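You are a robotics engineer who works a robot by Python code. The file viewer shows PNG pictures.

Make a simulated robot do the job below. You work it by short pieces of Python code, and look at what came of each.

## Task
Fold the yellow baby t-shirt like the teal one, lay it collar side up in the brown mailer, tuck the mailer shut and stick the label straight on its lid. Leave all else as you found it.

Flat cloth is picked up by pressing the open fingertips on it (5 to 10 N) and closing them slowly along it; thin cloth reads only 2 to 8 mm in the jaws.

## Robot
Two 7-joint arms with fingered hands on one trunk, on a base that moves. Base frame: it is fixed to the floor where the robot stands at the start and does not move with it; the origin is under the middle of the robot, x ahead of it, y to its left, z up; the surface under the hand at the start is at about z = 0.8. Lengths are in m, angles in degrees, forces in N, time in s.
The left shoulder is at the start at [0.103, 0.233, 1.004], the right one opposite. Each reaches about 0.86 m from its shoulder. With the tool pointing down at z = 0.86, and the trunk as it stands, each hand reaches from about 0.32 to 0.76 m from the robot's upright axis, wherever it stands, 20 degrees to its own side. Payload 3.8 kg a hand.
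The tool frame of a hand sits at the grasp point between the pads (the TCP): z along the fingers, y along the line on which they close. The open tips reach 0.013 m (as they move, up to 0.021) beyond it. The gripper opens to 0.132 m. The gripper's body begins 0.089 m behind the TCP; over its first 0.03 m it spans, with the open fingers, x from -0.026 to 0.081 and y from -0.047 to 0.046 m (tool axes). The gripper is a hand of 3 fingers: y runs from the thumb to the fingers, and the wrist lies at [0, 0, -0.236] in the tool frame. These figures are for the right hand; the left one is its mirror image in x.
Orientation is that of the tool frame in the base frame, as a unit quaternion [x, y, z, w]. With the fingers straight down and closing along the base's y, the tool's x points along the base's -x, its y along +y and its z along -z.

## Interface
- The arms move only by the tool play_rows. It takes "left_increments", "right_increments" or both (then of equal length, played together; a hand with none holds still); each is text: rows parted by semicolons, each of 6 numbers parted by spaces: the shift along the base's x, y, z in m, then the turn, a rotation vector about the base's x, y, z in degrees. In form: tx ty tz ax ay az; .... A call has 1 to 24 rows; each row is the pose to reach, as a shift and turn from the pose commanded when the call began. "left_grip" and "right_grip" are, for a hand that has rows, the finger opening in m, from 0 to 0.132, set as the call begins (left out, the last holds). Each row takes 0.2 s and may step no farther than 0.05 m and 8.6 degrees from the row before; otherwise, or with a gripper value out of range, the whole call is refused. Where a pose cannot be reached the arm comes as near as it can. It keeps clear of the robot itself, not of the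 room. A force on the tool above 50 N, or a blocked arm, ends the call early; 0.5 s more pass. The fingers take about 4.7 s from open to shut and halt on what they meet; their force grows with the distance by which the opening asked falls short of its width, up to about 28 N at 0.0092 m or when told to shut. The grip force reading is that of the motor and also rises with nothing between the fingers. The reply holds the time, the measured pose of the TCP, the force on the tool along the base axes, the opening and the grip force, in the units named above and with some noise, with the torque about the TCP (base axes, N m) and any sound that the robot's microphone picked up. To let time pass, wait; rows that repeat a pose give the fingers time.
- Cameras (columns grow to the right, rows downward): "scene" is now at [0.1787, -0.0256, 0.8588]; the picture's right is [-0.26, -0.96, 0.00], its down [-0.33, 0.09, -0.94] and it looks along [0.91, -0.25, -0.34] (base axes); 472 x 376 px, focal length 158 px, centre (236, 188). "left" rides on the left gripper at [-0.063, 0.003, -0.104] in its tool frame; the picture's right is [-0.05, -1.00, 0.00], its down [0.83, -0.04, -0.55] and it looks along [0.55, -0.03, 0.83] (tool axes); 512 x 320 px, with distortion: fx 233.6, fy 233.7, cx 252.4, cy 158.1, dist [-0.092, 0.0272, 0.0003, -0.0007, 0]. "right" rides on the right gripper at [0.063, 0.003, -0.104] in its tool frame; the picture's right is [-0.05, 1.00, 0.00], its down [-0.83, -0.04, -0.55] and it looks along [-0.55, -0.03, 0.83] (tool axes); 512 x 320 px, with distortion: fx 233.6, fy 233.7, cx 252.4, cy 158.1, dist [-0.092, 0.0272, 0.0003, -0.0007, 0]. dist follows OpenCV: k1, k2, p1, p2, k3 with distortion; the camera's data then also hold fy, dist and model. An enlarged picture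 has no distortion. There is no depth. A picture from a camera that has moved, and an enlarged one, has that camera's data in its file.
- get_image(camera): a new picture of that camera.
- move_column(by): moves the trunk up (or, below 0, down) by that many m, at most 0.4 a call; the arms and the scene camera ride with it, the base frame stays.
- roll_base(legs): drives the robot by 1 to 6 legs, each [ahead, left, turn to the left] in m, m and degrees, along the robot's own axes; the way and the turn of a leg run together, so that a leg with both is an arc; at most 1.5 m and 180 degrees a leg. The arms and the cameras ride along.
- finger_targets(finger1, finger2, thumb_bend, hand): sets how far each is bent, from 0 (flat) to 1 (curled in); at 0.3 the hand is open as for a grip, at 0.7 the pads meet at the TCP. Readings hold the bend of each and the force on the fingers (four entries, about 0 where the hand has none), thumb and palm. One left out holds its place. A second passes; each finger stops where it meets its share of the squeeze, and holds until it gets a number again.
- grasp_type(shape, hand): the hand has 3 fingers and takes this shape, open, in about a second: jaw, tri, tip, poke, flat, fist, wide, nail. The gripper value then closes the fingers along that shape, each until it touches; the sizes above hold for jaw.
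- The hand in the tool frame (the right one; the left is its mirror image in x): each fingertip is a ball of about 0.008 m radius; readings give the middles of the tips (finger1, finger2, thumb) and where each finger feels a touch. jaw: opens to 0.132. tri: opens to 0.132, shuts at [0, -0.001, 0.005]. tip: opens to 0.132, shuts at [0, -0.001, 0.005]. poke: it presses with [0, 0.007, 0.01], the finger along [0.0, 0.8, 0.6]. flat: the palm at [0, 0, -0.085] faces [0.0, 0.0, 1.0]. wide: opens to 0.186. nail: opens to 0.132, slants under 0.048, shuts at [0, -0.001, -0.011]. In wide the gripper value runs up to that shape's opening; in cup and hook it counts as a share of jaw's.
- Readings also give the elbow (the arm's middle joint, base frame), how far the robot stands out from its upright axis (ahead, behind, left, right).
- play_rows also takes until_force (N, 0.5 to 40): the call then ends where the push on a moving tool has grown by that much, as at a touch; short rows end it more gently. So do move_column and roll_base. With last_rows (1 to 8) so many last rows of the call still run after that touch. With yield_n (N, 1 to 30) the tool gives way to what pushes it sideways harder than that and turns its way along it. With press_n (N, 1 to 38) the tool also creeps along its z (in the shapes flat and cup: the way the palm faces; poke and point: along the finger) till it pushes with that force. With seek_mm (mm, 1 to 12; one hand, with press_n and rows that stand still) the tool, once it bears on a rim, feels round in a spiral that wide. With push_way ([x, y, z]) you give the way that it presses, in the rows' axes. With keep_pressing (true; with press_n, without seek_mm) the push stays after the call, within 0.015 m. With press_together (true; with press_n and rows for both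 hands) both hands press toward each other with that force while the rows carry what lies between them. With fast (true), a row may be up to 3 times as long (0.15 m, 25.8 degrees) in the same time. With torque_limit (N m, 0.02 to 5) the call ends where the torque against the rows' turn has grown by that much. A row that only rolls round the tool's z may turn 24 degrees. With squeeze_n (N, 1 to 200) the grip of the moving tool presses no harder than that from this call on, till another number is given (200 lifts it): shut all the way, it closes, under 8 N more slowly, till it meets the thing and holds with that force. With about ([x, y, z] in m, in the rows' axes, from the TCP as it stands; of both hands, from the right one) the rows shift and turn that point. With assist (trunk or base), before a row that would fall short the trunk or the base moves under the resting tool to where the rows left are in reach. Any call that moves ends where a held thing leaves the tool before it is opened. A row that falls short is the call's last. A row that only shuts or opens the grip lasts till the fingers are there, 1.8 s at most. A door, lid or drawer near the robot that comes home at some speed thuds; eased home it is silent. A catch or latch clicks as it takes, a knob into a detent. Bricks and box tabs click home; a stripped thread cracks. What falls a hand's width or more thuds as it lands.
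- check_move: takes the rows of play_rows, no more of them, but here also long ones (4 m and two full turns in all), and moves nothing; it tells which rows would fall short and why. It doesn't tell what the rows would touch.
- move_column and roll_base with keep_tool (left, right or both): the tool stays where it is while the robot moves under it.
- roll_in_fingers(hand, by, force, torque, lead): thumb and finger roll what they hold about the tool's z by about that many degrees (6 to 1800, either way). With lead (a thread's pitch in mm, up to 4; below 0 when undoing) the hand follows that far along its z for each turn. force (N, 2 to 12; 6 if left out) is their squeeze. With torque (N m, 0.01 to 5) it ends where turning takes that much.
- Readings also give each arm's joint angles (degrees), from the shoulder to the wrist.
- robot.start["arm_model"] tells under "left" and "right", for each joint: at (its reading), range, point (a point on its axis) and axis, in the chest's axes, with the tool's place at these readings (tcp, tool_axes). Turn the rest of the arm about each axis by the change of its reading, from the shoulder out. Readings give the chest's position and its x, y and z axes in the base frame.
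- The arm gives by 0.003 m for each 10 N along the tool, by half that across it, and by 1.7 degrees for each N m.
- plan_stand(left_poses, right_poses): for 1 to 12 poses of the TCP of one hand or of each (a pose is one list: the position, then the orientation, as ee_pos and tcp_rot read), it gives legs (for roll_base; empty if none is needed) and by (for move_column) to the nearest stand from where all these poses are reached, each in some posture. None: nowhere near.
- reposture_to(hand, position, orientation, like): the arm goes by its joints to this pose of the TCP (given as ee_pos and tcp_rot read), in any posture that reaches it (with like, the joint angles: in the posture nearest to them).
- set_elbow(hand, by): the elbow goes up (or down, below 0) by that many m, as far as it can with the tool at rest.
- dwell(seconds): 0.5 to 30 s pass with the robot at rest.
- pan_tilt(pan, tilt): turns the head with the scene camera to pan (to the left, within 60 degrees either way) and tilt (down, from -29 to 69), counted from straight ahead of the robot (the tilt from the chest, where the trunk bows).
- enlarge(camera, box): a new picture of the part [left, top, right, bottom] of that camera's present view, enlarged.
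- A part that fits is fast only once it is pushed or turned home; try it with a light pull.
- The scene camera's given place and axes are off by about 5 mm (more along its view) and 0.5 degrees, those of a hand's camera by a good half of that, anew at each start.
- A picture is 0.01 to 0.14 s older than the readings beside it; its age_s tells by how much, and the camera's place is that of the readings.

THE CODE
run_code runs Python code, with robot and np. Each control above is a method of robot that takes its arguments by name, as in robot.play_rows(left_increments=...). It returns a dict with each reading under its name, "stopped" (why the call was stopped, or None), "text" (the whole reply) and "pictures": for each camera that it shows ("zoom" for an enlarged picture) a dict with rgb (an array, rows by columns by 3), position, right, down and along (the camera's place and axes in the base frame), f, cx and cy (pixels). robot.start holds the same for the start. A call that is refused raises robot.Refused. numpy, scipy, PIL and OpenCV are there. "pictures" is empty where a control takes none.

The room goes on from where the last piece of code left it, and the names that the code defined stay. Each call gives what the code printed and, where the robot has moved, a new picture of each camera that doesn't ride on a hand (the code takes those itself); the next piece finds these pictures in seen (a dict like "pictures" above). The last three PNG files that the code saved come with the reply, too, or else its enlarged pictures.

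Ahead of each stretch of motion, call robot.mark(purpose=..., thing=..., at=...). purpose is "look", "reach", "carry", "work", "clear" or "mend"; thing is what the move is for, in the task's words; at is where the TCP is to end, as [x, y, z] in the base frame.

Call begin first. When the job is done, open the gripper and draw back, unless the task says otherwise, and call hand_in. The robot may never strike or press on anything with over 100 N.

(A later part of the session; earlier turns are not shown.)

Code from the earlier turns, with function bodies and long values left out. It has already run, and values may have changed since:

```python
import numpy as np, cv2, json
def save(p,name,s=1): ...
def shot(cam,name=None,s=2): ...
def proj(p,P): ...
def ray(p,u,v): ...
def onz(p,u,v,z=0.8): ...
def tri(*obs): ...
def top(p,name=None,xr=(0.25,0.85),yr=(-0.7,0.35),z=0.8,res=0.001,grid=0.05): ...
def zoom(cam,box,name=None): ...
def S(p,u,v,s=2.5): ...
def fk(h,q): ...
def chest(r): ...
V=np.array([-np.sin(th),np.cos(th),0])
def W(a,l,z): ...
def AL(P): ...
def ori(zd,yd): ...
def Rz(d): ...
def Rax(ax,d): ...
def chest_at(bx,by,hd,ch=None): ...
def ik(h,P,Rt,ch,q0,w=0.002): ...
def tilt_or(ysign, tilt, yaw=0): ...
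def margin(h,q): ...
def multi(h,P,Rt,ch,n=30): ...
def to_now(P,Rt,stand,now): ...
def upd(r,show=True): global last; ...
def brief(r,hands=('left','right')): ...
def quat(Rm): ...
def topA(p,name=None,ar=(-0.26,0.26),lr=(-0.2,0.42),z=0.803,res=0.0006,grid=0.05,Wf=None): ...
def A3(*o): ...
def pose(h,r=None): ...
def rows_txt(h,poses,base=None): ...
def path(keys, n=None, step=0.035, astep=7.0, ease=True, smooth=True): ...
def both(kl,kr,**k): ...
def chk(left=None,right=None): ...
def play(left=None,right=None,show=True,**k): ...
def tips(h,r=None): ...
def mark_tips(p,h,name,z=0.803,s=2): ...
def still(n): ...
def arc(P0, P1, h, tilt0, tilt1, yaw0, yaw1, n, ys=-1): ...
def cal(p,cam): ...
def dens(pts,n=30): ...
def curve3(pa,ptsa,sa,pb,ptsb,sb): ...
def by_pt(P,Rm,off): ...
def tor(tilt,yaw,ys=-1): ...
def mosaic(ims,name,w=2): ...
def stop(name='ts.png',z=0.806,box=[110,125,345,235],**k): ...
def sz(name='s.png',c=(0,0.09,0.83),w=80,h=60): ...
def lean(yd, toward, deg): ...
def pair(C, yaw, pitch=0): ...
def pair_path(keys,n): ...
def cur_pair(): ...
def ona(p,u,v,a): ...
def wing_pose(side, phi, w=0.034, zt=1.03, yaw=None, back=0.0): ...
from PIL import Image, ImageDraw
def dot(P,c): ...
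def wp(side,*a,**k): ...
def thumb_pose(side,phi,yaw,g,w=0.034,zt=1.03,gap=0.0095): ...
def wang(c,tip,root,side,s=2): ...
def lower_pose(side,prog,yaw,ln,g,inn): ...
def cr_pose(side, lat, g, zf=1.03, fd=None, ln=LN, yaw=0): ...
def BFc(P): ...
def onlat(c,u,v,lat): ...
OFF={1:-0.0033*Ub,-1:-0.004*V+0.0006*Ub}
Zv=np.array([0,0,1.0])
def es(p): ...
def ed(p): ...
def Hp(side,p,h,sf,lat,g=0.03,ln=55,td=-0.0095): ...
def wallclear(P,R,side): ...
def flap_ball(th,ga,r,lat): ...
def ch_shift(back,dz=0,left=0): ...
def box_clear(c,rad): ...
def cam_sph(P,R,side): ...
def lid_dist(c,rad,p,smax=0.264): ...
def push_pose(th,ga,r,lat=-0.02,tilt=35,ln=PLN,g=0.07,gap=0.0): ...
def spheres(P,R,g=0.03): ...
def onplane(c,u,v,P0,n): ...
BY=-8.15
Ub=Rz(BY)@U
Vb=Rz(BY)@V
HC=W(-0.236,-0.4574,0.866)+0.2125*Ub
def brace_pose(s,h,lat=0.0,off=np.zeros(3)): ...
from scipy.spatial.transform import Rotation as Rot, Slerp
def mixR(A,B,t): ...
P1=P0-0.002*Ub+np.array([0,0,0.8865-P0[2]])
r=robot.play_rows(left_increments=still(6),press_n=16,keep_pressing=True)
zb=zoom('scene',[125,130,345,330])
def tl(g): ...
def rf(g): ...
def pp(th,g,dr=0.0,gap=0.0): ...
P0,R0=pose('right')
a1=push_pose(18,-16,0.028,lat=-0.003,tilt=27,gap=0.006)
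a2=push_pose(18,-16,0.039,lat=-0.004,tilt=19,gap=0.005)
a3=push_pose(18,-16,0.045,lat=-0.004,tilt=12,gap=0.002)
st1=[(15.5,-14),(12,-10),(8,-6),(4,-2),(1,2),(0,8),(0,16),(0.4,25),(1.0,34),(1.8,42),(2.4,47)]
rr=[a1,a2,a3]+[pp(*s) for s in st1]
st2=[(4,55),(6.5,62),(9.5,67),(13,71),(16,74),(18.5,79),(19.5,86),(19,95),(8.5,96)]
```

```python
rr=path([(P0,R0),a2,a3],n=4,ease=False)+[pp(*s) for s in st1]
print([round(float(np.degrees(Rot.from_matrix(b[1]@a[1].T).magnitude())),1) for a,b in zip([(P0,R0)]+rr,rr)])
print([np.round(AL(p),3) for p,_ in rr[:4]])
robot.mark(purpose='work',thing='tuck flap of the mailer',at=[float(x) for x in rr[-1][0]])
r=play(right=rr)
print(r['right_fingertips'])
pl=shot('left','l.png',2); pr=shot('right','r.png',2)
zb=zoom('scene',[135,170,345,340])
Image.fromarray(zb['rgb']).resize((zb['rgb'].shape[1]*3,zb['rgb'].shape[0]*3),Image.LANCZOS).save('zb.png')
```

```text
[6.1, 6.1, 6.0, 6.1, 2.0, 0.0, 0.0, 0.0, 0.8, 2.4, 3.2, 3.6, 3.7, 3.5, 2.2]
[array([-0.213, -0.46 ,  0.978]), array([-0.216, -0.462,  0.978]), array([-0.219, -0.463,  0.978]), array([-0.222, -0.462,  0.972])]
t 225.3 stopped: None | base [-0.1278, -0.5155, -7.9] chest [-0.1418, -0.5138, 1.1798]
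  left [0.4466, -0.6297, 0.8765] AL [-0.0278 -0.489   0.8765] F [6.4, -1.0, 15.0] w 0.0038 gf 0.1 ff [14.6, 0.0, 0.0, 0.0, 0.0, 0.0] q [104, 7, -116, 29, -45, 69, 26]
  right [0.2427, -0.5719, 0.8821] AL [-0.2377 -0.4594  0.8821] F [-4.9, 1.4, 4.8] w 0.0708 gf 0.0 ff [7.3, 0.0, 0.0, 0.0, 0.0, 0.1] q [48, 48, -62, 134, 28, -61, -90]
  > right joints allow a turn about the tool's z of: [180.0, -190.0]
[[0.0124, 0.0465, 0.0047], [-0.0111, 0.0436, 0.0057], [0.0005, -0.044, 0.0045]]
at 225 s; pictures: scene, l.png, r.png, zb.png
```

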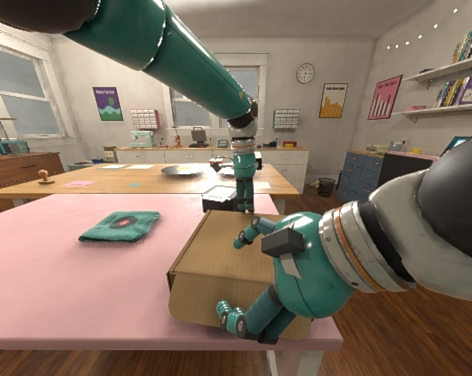

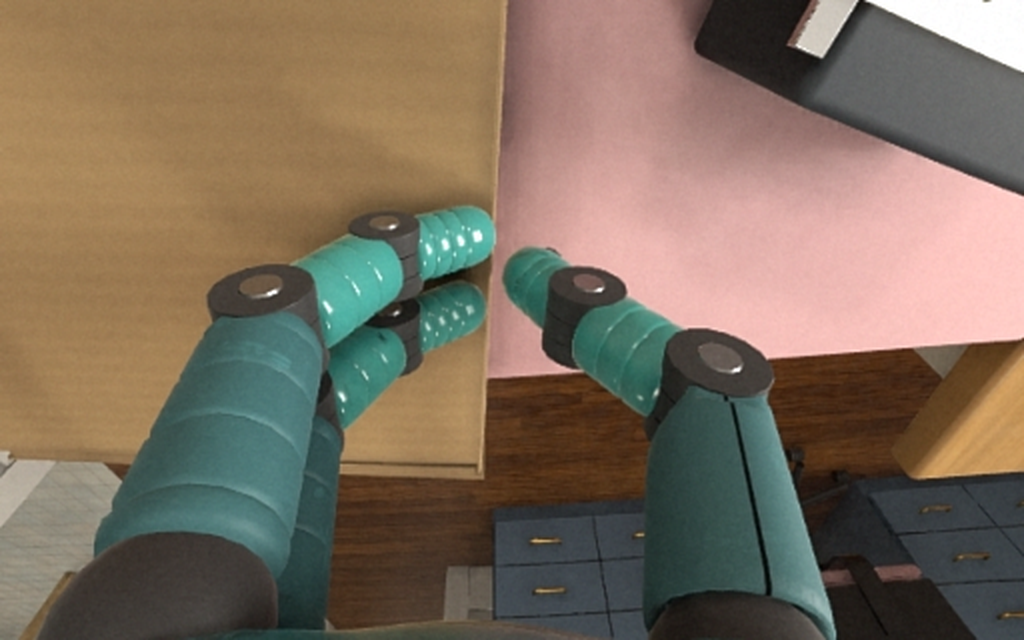

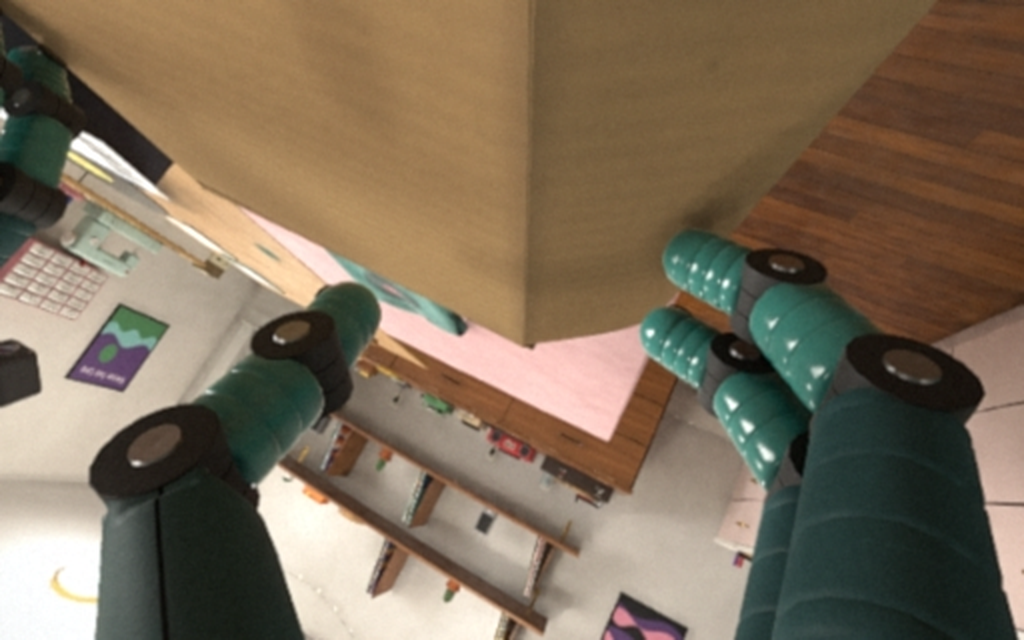

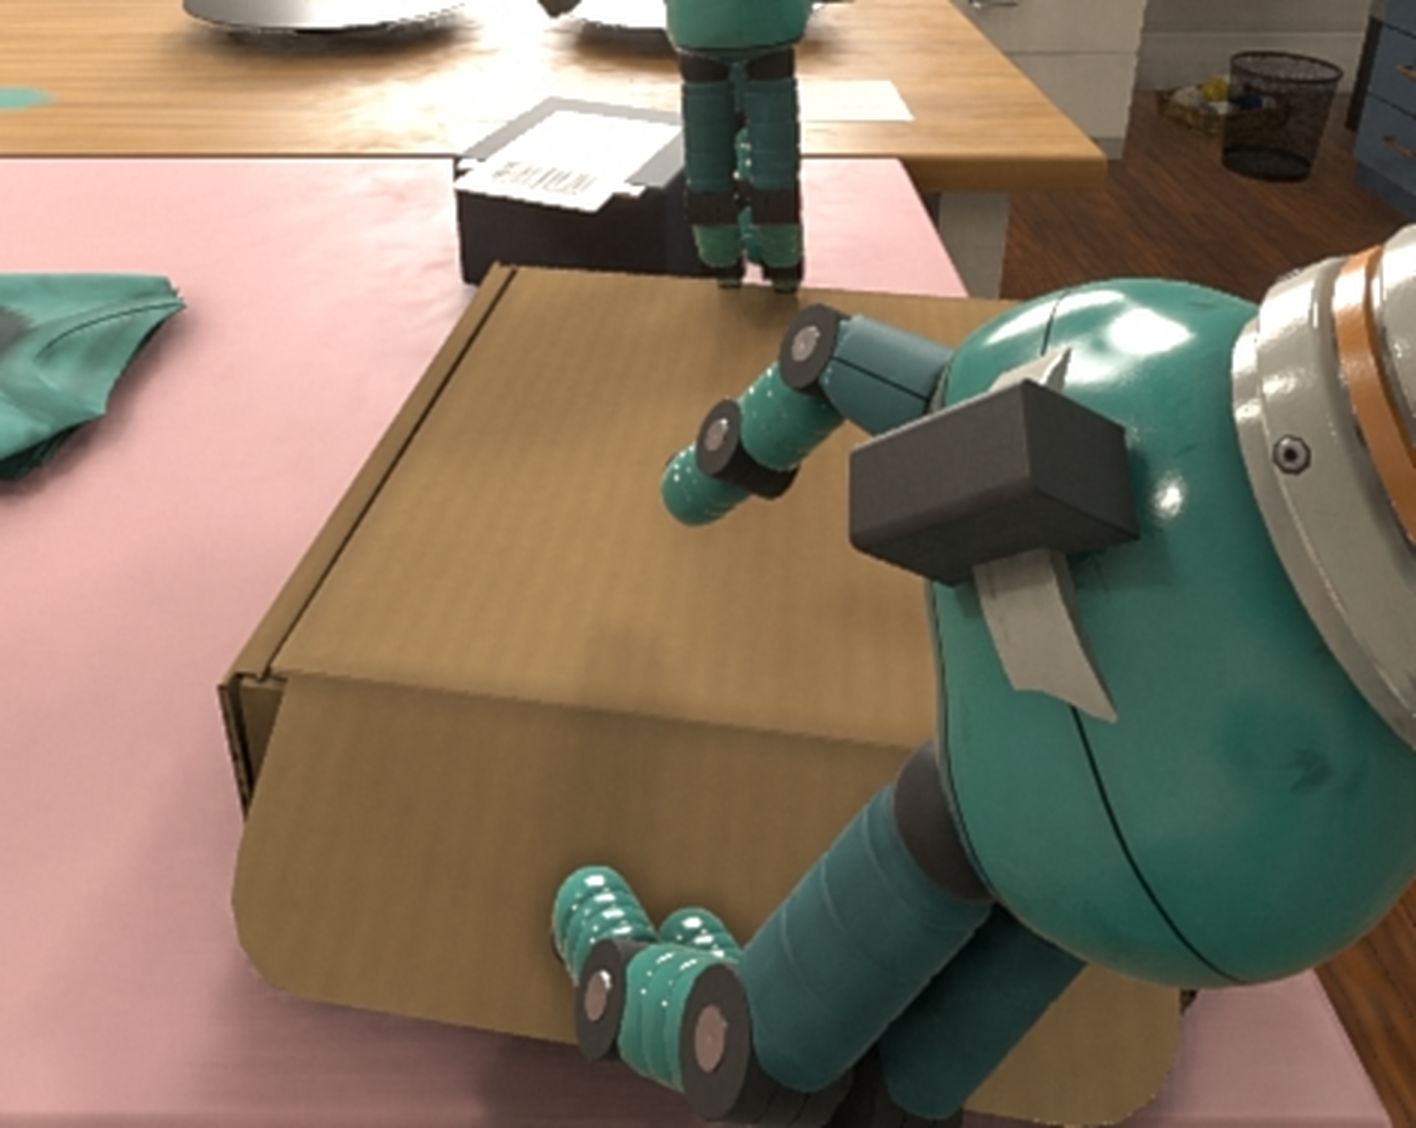

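```python
cr=cal(pr,'right')
K=BFc(onlat(zb,271/3,670/3,0.1025)); print('crease (scene)',np.round(K,4))
print('FLt',np.round(BFc(onz(zb,219/3,686/3,0.864)),4),'BLt',np.round(BFc(onz(zb,497/3,262/3,0.865)),4))
print('crease corner R cam',np.round(BFc(onlat(cr,533/2,347/2,0.1025)),4))
for u,v in ((532,5),(527,200)): print('crease line',np.round(BFc(onz(cr,u/2,v/2,0.871)),4))
print('tips',[np.round(BFc(np.array(t)),4) for t in tips('right')])
for g in (35,40,45,50):
    K0=HC+0.2085*es(89)
    f=-Ub*np.cos(np.radians(g))-Zv*np.sin(np.radians(g)); n=-Ub*np.sin(np.radians(g))+Zv*np.cos(np.radians(g))
    o=[]
    for c,u,v,s in ((zb,450,1024,3),(zb,234,880,3),(cr,930,5,2),(cr,780,180,2)):
        Q=onplane(c,u/s,v/s,K0+0.0015*n,n); o.append((round(float((Q-K0)@f),4),round(float((Q-K0)@Vb),4)))
    b=np.array(tips('right')[0])-K0
    print(g,o,'ball r',round(float(b@f),4),'n',round(float(b@n),4))
```

```text
crease (scene) [0.2099 0.1025 0.8681]
FLt [0.2125 0.1149 0.864 ] BLt [-0.0032  0.1144  0.865 ]
crease corner R cam [0.2135 0.1025 0.8626]
crease line [ 0.2131 -0.0807  0.871 ]
crease line [ 0.2129 -0.0402  0.871 ]
tips [array([ 0.2491, -0.0092,  0.8497]), array([0.2533, 0.0098, 0.8632]), array([0.1735, 0.0004, 0.9   ])]
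35 [(0.059, 0.0433), (0.0419, 0.0958), (0.0582, -0.0732), (0.0588, -0.032)] ball r 0.0447 n 0.007
40 [(0.0598, 0.0446), (0.0422, 0.0974), (0.0656, -0.068), (0.0664, -0.022)] ball r 0.0439 n 0.0108
45 [(0.061, 0.0459), (0.0428, 0.099), (0.076, -0.0614), (0.077, -0.0089)] ball r 0.0428 n 0.0146
50 [(0.0628, 0.0473), (0.0438, 0.1007), (0.0911, -0.0521), (0.0926, 0.0094)] ball r 0.0414 n 0.0183
at 225 s; pictures: none, as the robot has not moved
```

```python
st2=[(2.7,51),(3.1,56),(3.8,62),(5,68),(7,73),(10,77),(13.5,80),(17,83),(19.3,88),(20,93),(19.6,96),(19,97)]
rr=[pp(*s) for s in st2]
robot.mark(purpose='work',thing='tuck flap of the mailer',at=[float(x) for x in rr[-1][0]])
r=play(right=rr)
print(r['right_fingertips'])
pl=shot('left','l.png',2); pr=shot('right','r.png',2)
zb=zoom('scene',[135,170,345,340])
Image.fromarray(zb['rgb']).resize((zb['rgb'].shape[1]*3,zb['rgb'].shape[0]*3),Image.LANCZOS).save('zb.png')
```

```text
t 228.2 stopped: None | base [-0.1278, -0.5155, -7.9] chest [-0.1414, -0.5141, 1.1798]
  left [0.4471, -0.6299, 0.8781] AL [-0.0273 -0.4891  0.8781] F [6.3, -1.5, 16.6] w 0.0046 gf 0.1 ff [16.1, 0.1, 0.0, 0.0, 0.1, 0.0] q [104, 7, -116, 30, -45, 69, 26]
  right [0.2853, -0.5843, 0.9269] AL [-0.1938 -0.4659  0.9269] F [-0.5, 2.3, -0.7] w 0.0696 gf 0.1 ff [0.0, 0.1, 0.0, 0.0, 0.0, 0.1] q [54, 50, -59, 133, 30, -62, -91]
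  > right joints allow a turn about the tool's z of: [190.0, -180.0]
[[0.0118, 0.0435, 0.0051], [-0.0111, 0.0436, 0.0057], [0.0005, -0.044, 0.0045]]
at 228 s; pictures: scene, l.png, r.png, zb.png
```

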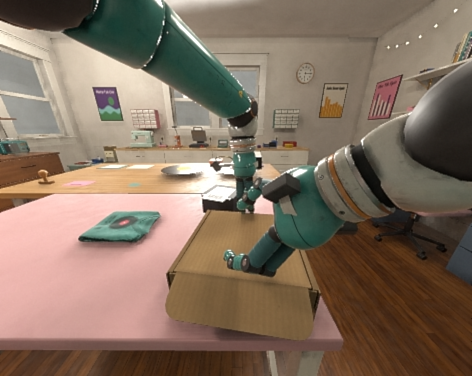

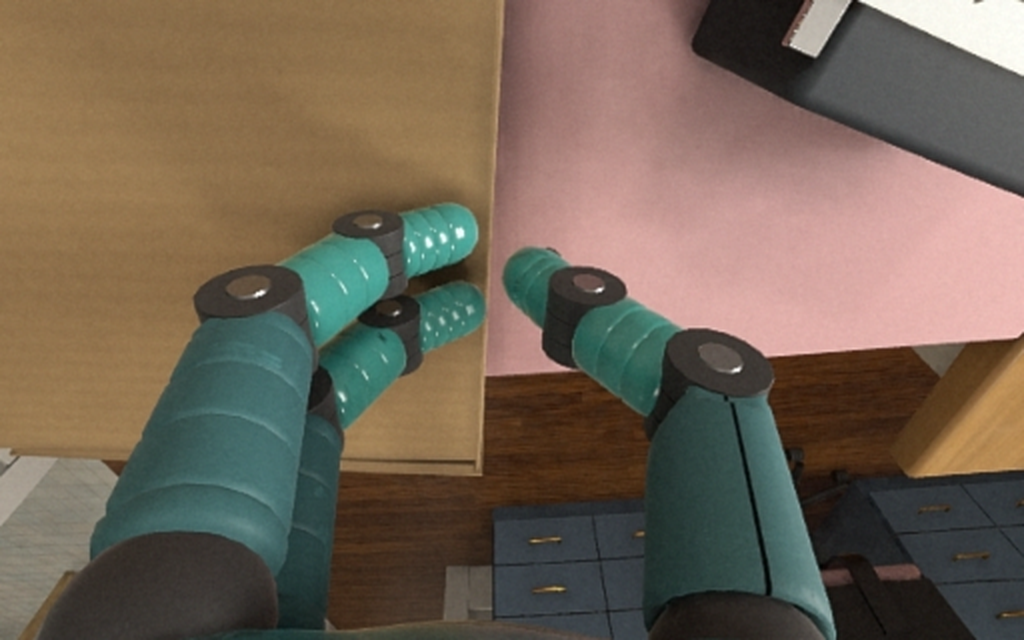

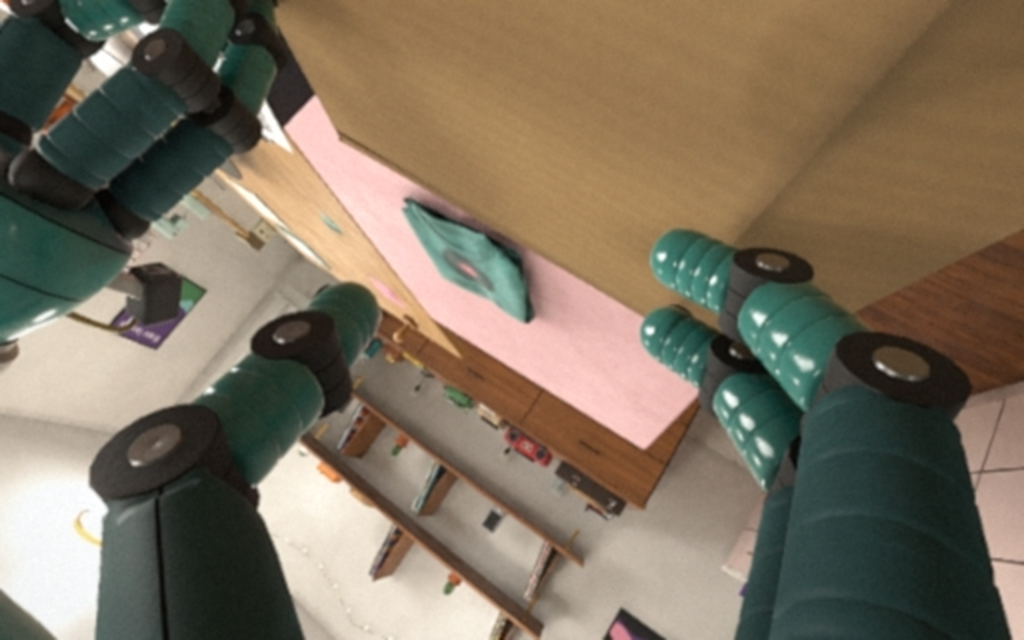

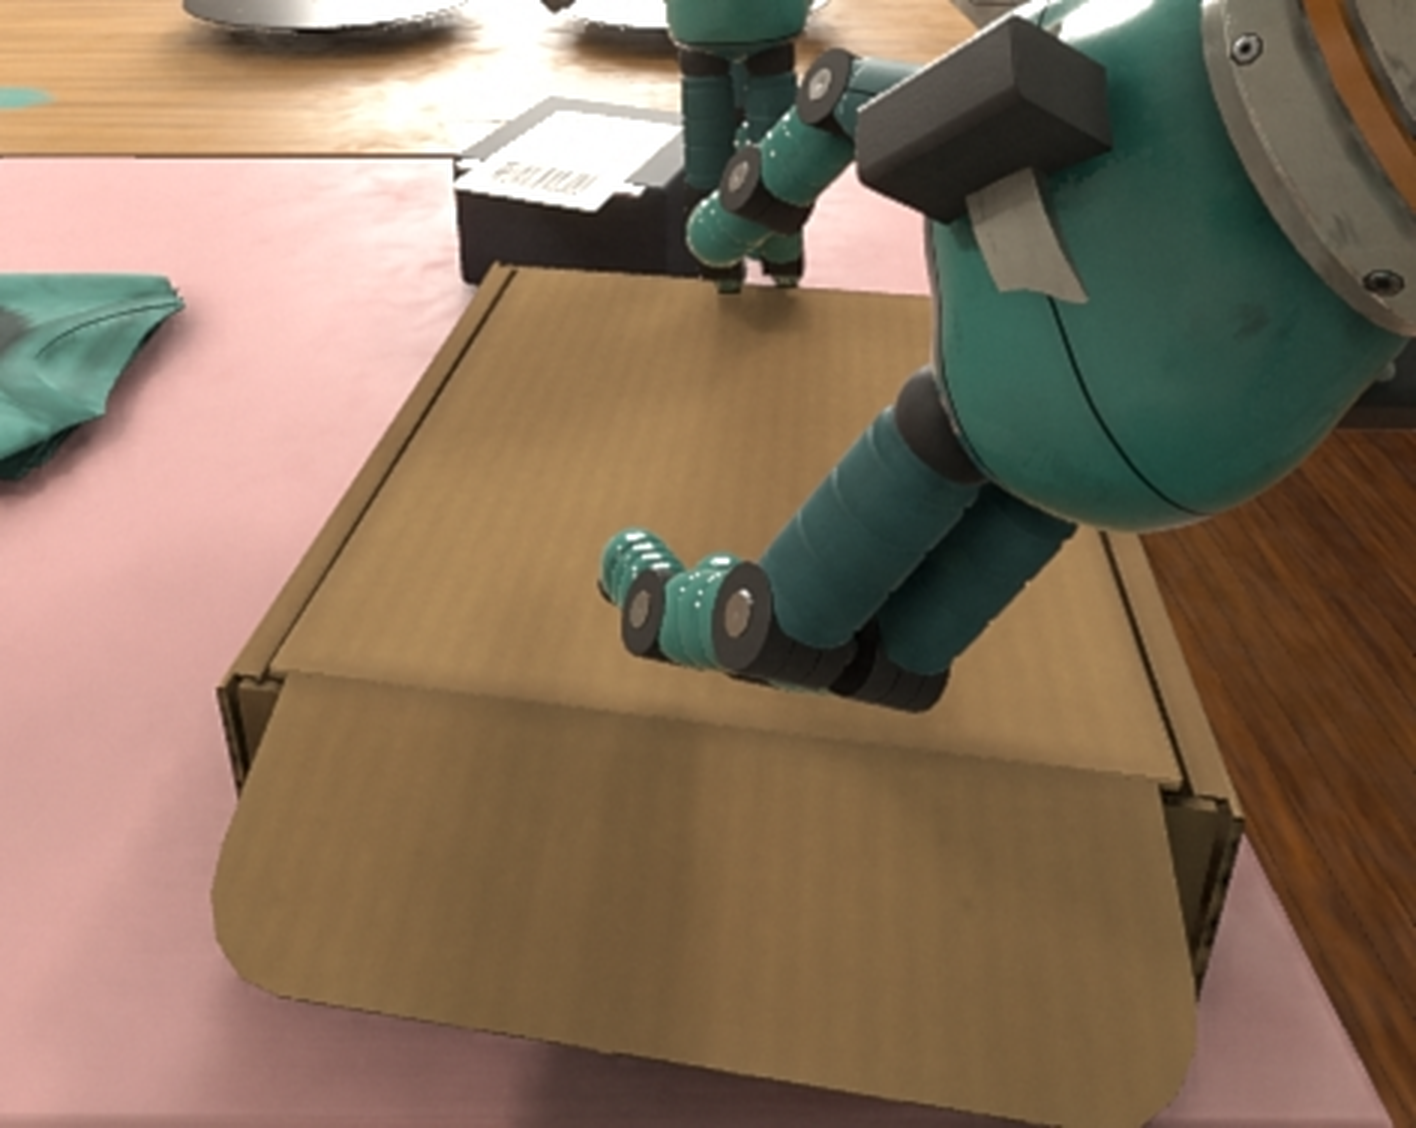

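```python
cr=cal(pr,'right')
print('crease L',np.round(BFc(onlat(zb,271/3,670/3,0.1025)),4),'R',np.round(BFc(onlat(zb,1181/3,784/3,-0.1025)),4))
print('FLt',np.round(BFc(onz(zb,218/3,688/3,0.864)),4),'FRt',np.round(BFc(onz(zb,1245/3,820/3,0.864)),4),'BLt',np.round(BFc(onz(zb,497/3,262/3,0.865)),4))
for u,v in ((945,5),(760,215)): print('crease line R cam',np.round(BFc(onz(cr,u/2,v/2,0.868)),4))
for g in (20,24,28,32):
    K0=HC+0.2085*es(89.6)
    f=-Ub*np.cos(np.radians(g))-Zv*np.sin(np.radians(g)); n=-Ub*np.sin(np.radians(g))+Zv*np.cos(np.radians(g))
    o=[]
    for c,u,v,s in ((zb,600,1050,3),(zb,212,900,3),(zb,1196,1040,3),(cr,1020,232,2),(cr,865,310,2)):
        Q=onplane(c,u/s,v/s,K0+0.0015*n,n); o.append((round(float((Q-K0)@f),4),round(float((Q-K0)@Vb),4)))
    print(g,o)
def side_pose(depth,z,lat=-0.005,t=6,lam=25,g=0.004):
    # far finger's ball centre at (depth,lat,z); tool y to the left
    R=Rax(Vb,-t)@Rax(Ub,lam)@Rz(BY)@ori(-Zv,V)
    return HC-depth*Ub+lat*Vb+(z-0.866)*Zv+OFF[-1]-R@np.array([-0.012,g/2+0.008,0.005]),R
P,R=side_pose(0.273,0.828); print(np.round(AL(P),3),'z',np.round([R[:,2]@Ub,R[:,2]@Vb,R[2,2]],2),'x',np.round([R[:,0]@Ub,R[:,0]@Vb,R[2,0]],2),'wrist',np.round(AL(P-0.236*R[:,2]),3))
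for lam in (15,25,35):
    print(lam); t=chk(None,[side_pose(0.275,0.90,lam=lam),side_pose(0.275,0.828,lam=lam),side_pose(0.24,0.86,lam=lam),side_pose(0.19,0.885,lam=lam)])
```

```text
crease L [0.2097 0.1025 0.8682] R [ 0.2103 -0.1025  0.8693]
FLt [0.2128 0.1149 0.864 ] FRt [ 0.2125 -0.1154  0.864 ] BLt [-0.0032  0.1144  0.865 ]
crease line R cam [ 0.2116 -0.0682  0.868 ]
crease line R cam [ 0.2116 -0.0072  0.868 ]
20 [(0.0582, 0.0114), (0.0455, 0.0948), (0.0431, -0.0962), (0.0586, -0.0214), (0.0593, 0.0342)]
24 [(0.0577, 0.0119), (0.0449, 0.0962), (0.0425, -0.0971), (0.0645, -0.0159), (0.0654, 0.043)]
28 [(0.0575, 0.0124), (0.0445, 0.0976), (0.0422, -0.098), (0.0722, -0.0091), (0.0732, 0.0539)]
32 [(0.0575, 0.0129), (0.0444, 0.099), (0.042, -0.0988), (0.0825, -0.0004), (0.0838, 0.0679)]
[-0.31  -0.468  0.825] z [ 0.09  0.42 -0.9 ] x [-0.99  0.   -0.1 ] wrist [-0.346 -0.564  1.038]
15
every row is in reach
right fingertips at the last pose, as now bent (base frame): [[0.249, -0.549, 0.889], [0.272, -0.555, 0.89], [0.24, -0.634, 0.869]]
25
every row is in reach
right fingertips at the last pose, as now bent (base frame): [[0.248, -0.55, 0.894], [0.271, -0.556, 0.896], [0.241, -0.631, 0.86]]
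35
every row is in reach
right fingertips at the last pose, as now bent (base frame): [[0.247, -0.553, 0.899], [0.27, -0.559, 0.901], [0.243, -0.627, 0.851]]
at 228 s; pictures: scene
```

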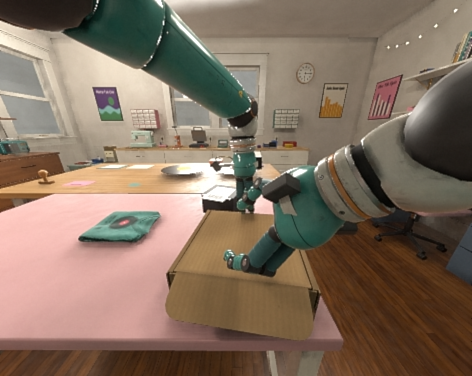

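```python
OFF[-1]=-0.005*V-0.002*Zv-0.0015*Ub
LAM=18
def sp_(depth,z,**k): 
    k.setdefault('lam',LAM); return side_pose(depth,z,**k)
def flap_clear(c,rad,th=0.4,ga=20):
    K0=HC+0.2085*es(90-th); f=-Ub*np.cos(np.radians(ga))-Zv*np.sin(np.radians(ga)); n=-Ub*np.sin(np.radians(ga))+Zv*np.cos(np.radians(ga))
    d=c-K0; r_=d@f
    return np.sqrt((max(r_-0.058,0)+max(-r_,0))**2+(d@n)**2+max(abs(d@Vb)-0.097,0)**2)-rad-0.0015
P0,R0=pose('right'); E=sp_(0.279,0.830)
keys=[(P0,R0),(P0-0.04*Ub-0.003*Zv,mixR(R0,E[1],0.35)),(E[0]+0.062*Zv+0.006*Ub,mixR(R0,E[1],0.8)),(E[0]+0.025*Zv-0.003*Ub,mixR(R0,E[1],0.97)),E]
rr=path(keys,n=18,step=0.016,astep=7)
prev=(P0,R0)
for i,(P,R) in enumerate(rr):
    g=max(0.07-0.0056*i,0.004); sp=spheres(P-OFF[-1],R,g)+[(P-OFF[-1]+R@np.array([0,-g/2-0.009,0.004]),0.008)]
    print(np.round(AL(P),3),round(float(np.degrees(Rot.from_matrix(R@prev[1].T).magnitude())),1),round(min(flap_clear(c,r_) for c,r_ in sp),3),round(min(box_clear(c,r_) for c,r_ in sp),3)); prev=(P,R)
t=chk(None,rr)
```

```text
[-0.198 -0.465  0.927] 4.8 0.02 0.02
[-0.203 -0.463  0.927] 5.4 0.022 0.023
[-0.209 -0.462  0.926] 5.9 0.025 0.026
[-0.215 -0.461  0.926] 6.3 0.029 0.029
[-0.223 -0.46   0.925] 6.6 0.033 0.032
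[-0.231 -0.46   0.924] 6.9 0.037 0.037
[-0.241 -0.461  0.923] 7.1 0.041 0.041
[-0.254 -0.462  0.92 ] 7.3 0.044 0.045
[-0.268 -0.463  0.916] 7.4 0.041 0.04
[-0.282 -0.465  0.911] 7.4 0.04 0.041
[-0.295 -0.466  0.904] 7.3 0.039 0.048
[-0.305 -0.467  0.897] 7.1 0.037 0.055
[-0.312 -0.468  0.89 ] 6.9 0.033 0.06
[-0.316 -0.467  0.879] 6.6 0.026 0.06
[-0.32  -0.467  0.865] 6.3 0.018 0.06
[-0.321 -0.467  0.852] 5.3 0.011 0.06
[-0.32  -0.467  0.84 ] 1.6 0.01 0.059
[-0.318 -0.467  0.828] 1.4 0.005 0.056
every row is in reach
right fingertips at the last pose, as now bent (base frame): [[0.162, -0.524, 0.835], [0.185, -0.53, 0.837], [0.153, -0.608, 0.811]]
at 228 s; pictures: scene
```

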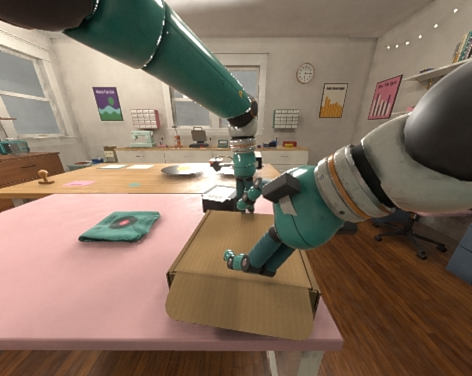

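```python
robot.mark(purpose='mend',thing='tuck flap of the mailer',at=[float(x) for x in rr[-1][0]])
r=play(right=rr,right_grip=0.004)
print(np.round(AL(E[0]),4))
pl=shot('left','l.png',2); pr=shot('right','r.png',2); ps=shot('scene','s.png',2)
```

```text
t 232.3 stopped: None | base [-0.1278, -0.5155, -7.9] chest [-0.1423, -0.5136, 1.1802]
  left [0.4443, -0.6292, 0.8781] AL [-0.0301 -0.4888  0.8781] F [1.1, 0.5, 16.6] w 0.0032 gf 0.1 ff [16.1, 0.0, 0.0, 0.0, 0.0, 0.0] q [104, 6, -116, 29, -45, 70, 26]
  right [0.1615, -0.5686, 0.828] AL [-0.3185 -0.4672  0.828 ] F [0.3, 0.7, -0.1] w 0.0041 gf 0.0 ff [0.1, 0.0, 0.1, 0.0, 0.0, 0.0] q [42, 32, -54, 130, 44, -95, 1]
  > right joints allow a turn about the tool's z of: [200.0, -310.0]
[-0.3176 -0.4669  0.8284]
at 232 s; pictures: scene, l.png, r.png, s.png
```

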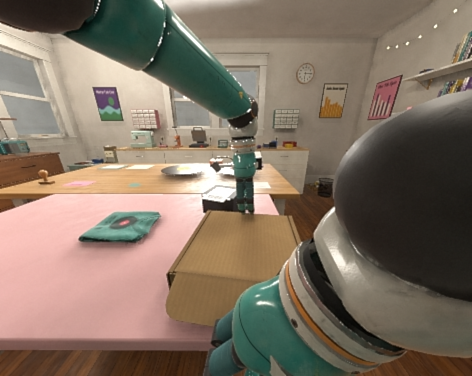

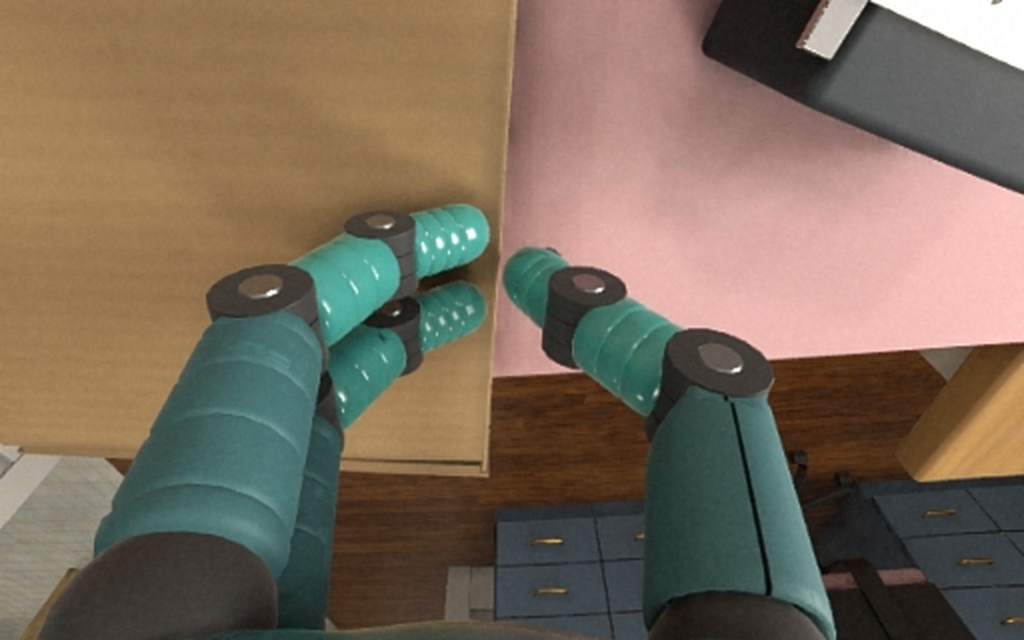

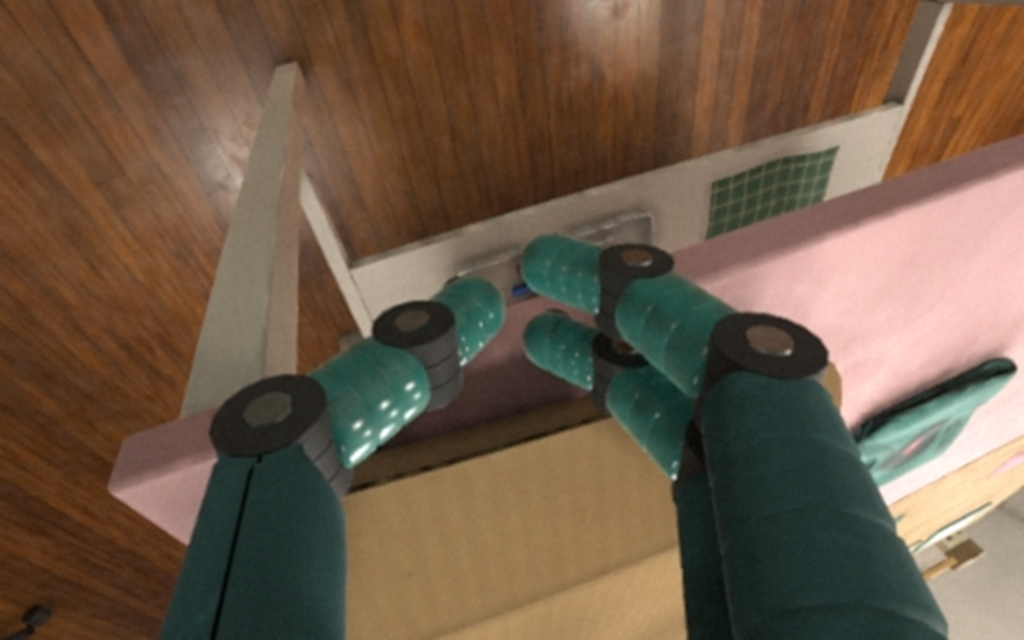

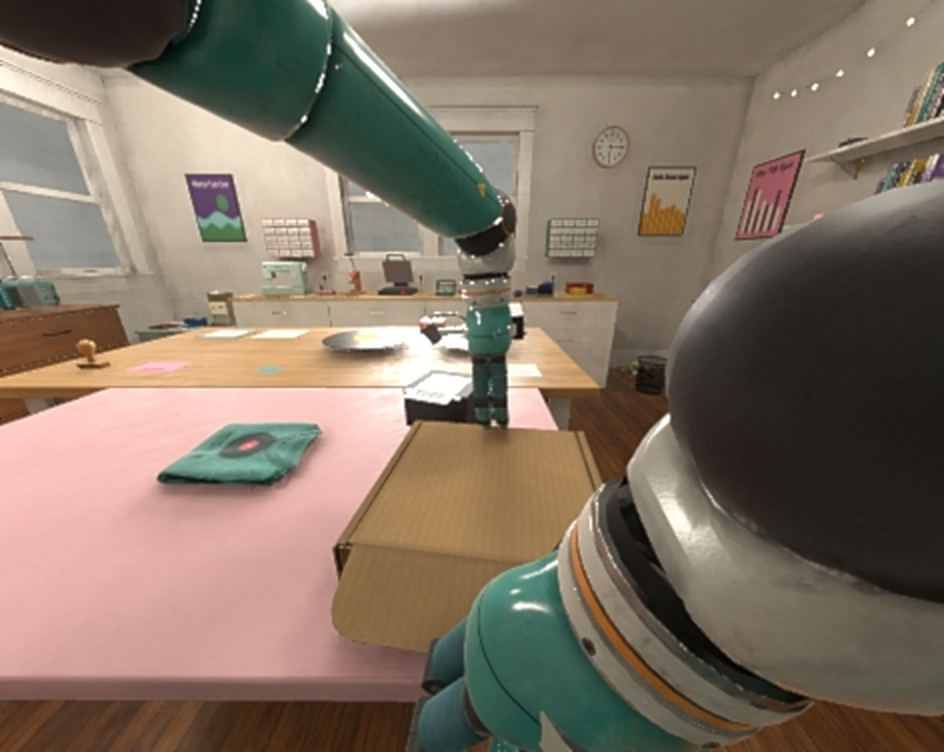

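```python
cr=cal(pr,'right')
for zz in (0.844,0.848,0.852):
    print(zz,[np.round(BFc(onz(cr,u/2,v/2,zz)),4) for u,v in ((352,493),(600,420))])
print('crease',[np.round(BFc(onz(cr,u/2,v/2,0.867)),4) for u,v in ((460,632),(670,550))])
print('tips',[np.round(BFc(np.array(t)),4) for t in tips('right')])
tipp=[(0.264,0.848),(0.259,0.848),(0.254,0.849),(0.249,0.851),(0.243,0.857),(0.236,0.867),(0.228,0.879),(0.219,0.890),(0.209,0.898),(0.199,0.903),(0.191,0.905),(0.187,0.906)]
defl=[0,0.002,0.004,0.004,0.004,0.004,0.004,0.004,0.004,0.004,0.004,0.004]
rr=[sp_(d+0.009-e,z-0.018) for (d,z),e in zip(tipp,defl)]
for P,R in rr:
    sp=spheres(P-OFF[-1],R,0.004)+[(P-OFF[-1]+R@np.array([0,-0.011,0.004]),0.008)]
    print(np.round(AL(P),3),round(min(box_clear(c,r_) for c,r_ in sp),4))
t=chk(None,rr)
```

```text
0.844 [array([ 0.2595, -0.0722,  0.844 ]), array([ 0.2603, -0.0008,  0.844 ])]
0.848 [array([ 0.2656, -0.0711,  0.848 ]), array([ 0.2664, -0.0037,  0.848 ])]
0.852 [array([ 0.2717, -0.07  ,  0.852 ]), array([ 0.2724, -0.0065,  0.852 ])]
crease [array([ 0.2011, -0.054 ,  0.867 ]), array([0.204 , 0.0227, 0.867 ])]
tips [array([ 0.3052, -0.0098,  0.8257]), array([ 0.2806, -0.0104,  0.8277]), array([ 0.2926, -0.0311,  0.8209])]
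[-0.312 -0.468  0.828] 0.0499
[-0.305 -0.469  0.828] 0.0429
[-0.298 -0.47   0.829] 0.0359
[-0.293 -0.47   0.831] 0.0309
[-0.287 -0.471  0.837] 0.0249
[-0.28  -0.472  0.847] 0.0179
[-0.272 -0.473  0.859] 0.011
[-0.263 -0.475  0.87 ] 0.0028
[-0.253 -0.476  0.878] 0.004
[-0.243 -0.478  0.883] 0.0023
[-0.235 -0.479  0.885] 0.0042
[-0.231 -0.479  0.886] 0.0052
every row is in reach
right fingertips at the last pose, as now bent (base frame): [[0.239, -0.578, 0.883], [0.262, -0.585, 0.886], [0.245, -0.601, 0.879]]
at 232 s; pictures: scene
```

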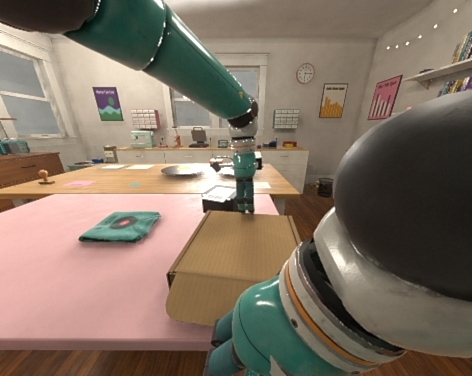

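```python
lams=[18,18,18,17,16,14,12,10,9,8,8,8]
dz=[0,0,0,0,0,0.001,0.002,0.003,0.003,0.003,0.002,0.002]
rr=[sp_(d+0.009-e,z-0.018+q,lam=l) for (d,z),e,l,q in zip(tipp,defl,lams,dz)]
robot.mark(purpose='work',thing='tuck flap of the mailer',at=[float(x) for x in rr[-1][0]])
r=play(right=rr[:6])
pr1=shot('right','r1.png',2); ps=shot('scene','s.png',2)
```

```text
t 234.0 stopped: None | base [-0.1278, -0.5155, -7.9] chest [-0.1424, -0.5137, 1.1803]
  left [0.4468, -0.63, 0.8763] AL [-0.0276 -0.4893  0.8763] F [5.7, -0.3, 15.9] w 0.0026 gf 0.1 ff [13.6, 2.3, 0.0, 0.0, 0.1, 0.1] q [103, 6, -116, 29, -45, 69, 26]
  right [0.1967, -0.578, 0.849] AL [-0.2824 -0.4717  0.849 ] F [-5.6, 1.0, -0.7] w 0.0041 gf 0.0 ff [0.0, 5.9, 0.0, 0.1, 0.0, 0.0] q [49, 30, -52, 125, 50, -99, 0]
  > right joints allow a turn about the tool's z of: [190.0, -300.0]
at 234 s; pictures: scene, r1.png, s.png
```

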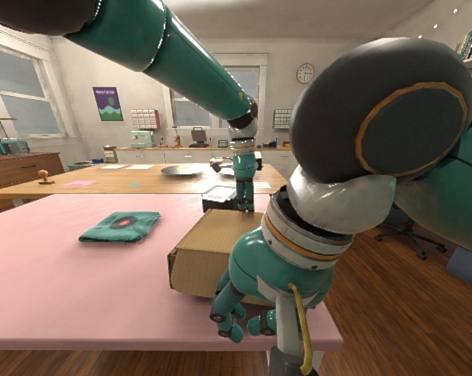

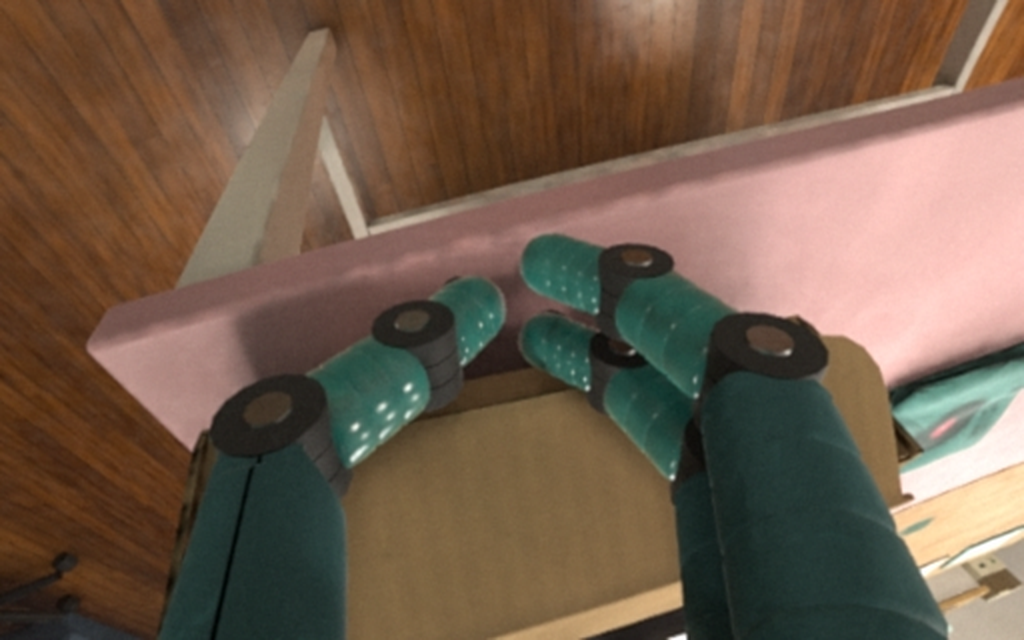

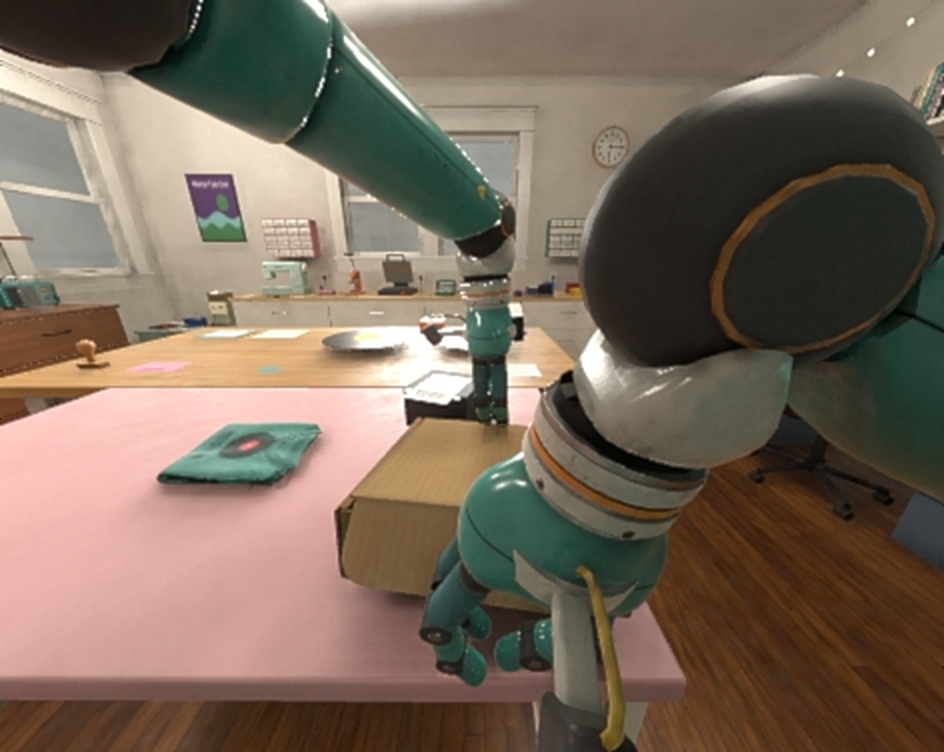

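```python
r=play(right=rr[6:])
pr=shot('right','r.png',2); pl=shot('left','l.png',2)
zb=zoom('scene',[135,170,345,340])
Image.fromarray(zb['rgb']).resize((zb['rgb'].shape[1]*3,zb['rgb'].shape[0]*3),Image.LANCZOS).save('zb.png')
```

```text
t 235.7 stopped: None | base [-0.1278, -0.5155, -7.9] chest [-0.1424, -0.5138, 1.1804]
  left [0.4469, -0.6297, 0.8819] AL [-0.0275 -0.489   0.8819] F [6.4, -1.0, 17.5] w 0.0026 gf 0.1 ff [17.8, 0.1, 0.0, 0.0, 0.0, 0.1] q [104, 6, -116, 28, -45, 70, 26]
  right [0.2474, -0.5929, 0.8904] AL [-0.2301 -0.4796  0.8904] F [-3.2, -0.4, -0.2] w 0.0038 gf 0.1 ff [0.0, 3.4, 0.1, 0.0, 0.1, 0.0] q [63, 32, -53, 115, 61, -100, 1]
  > right joints allow a turn about the tool's z of: [180.0, -180.0]
at 236 s; pictures: scene, r.png, l.png, zb.png
```

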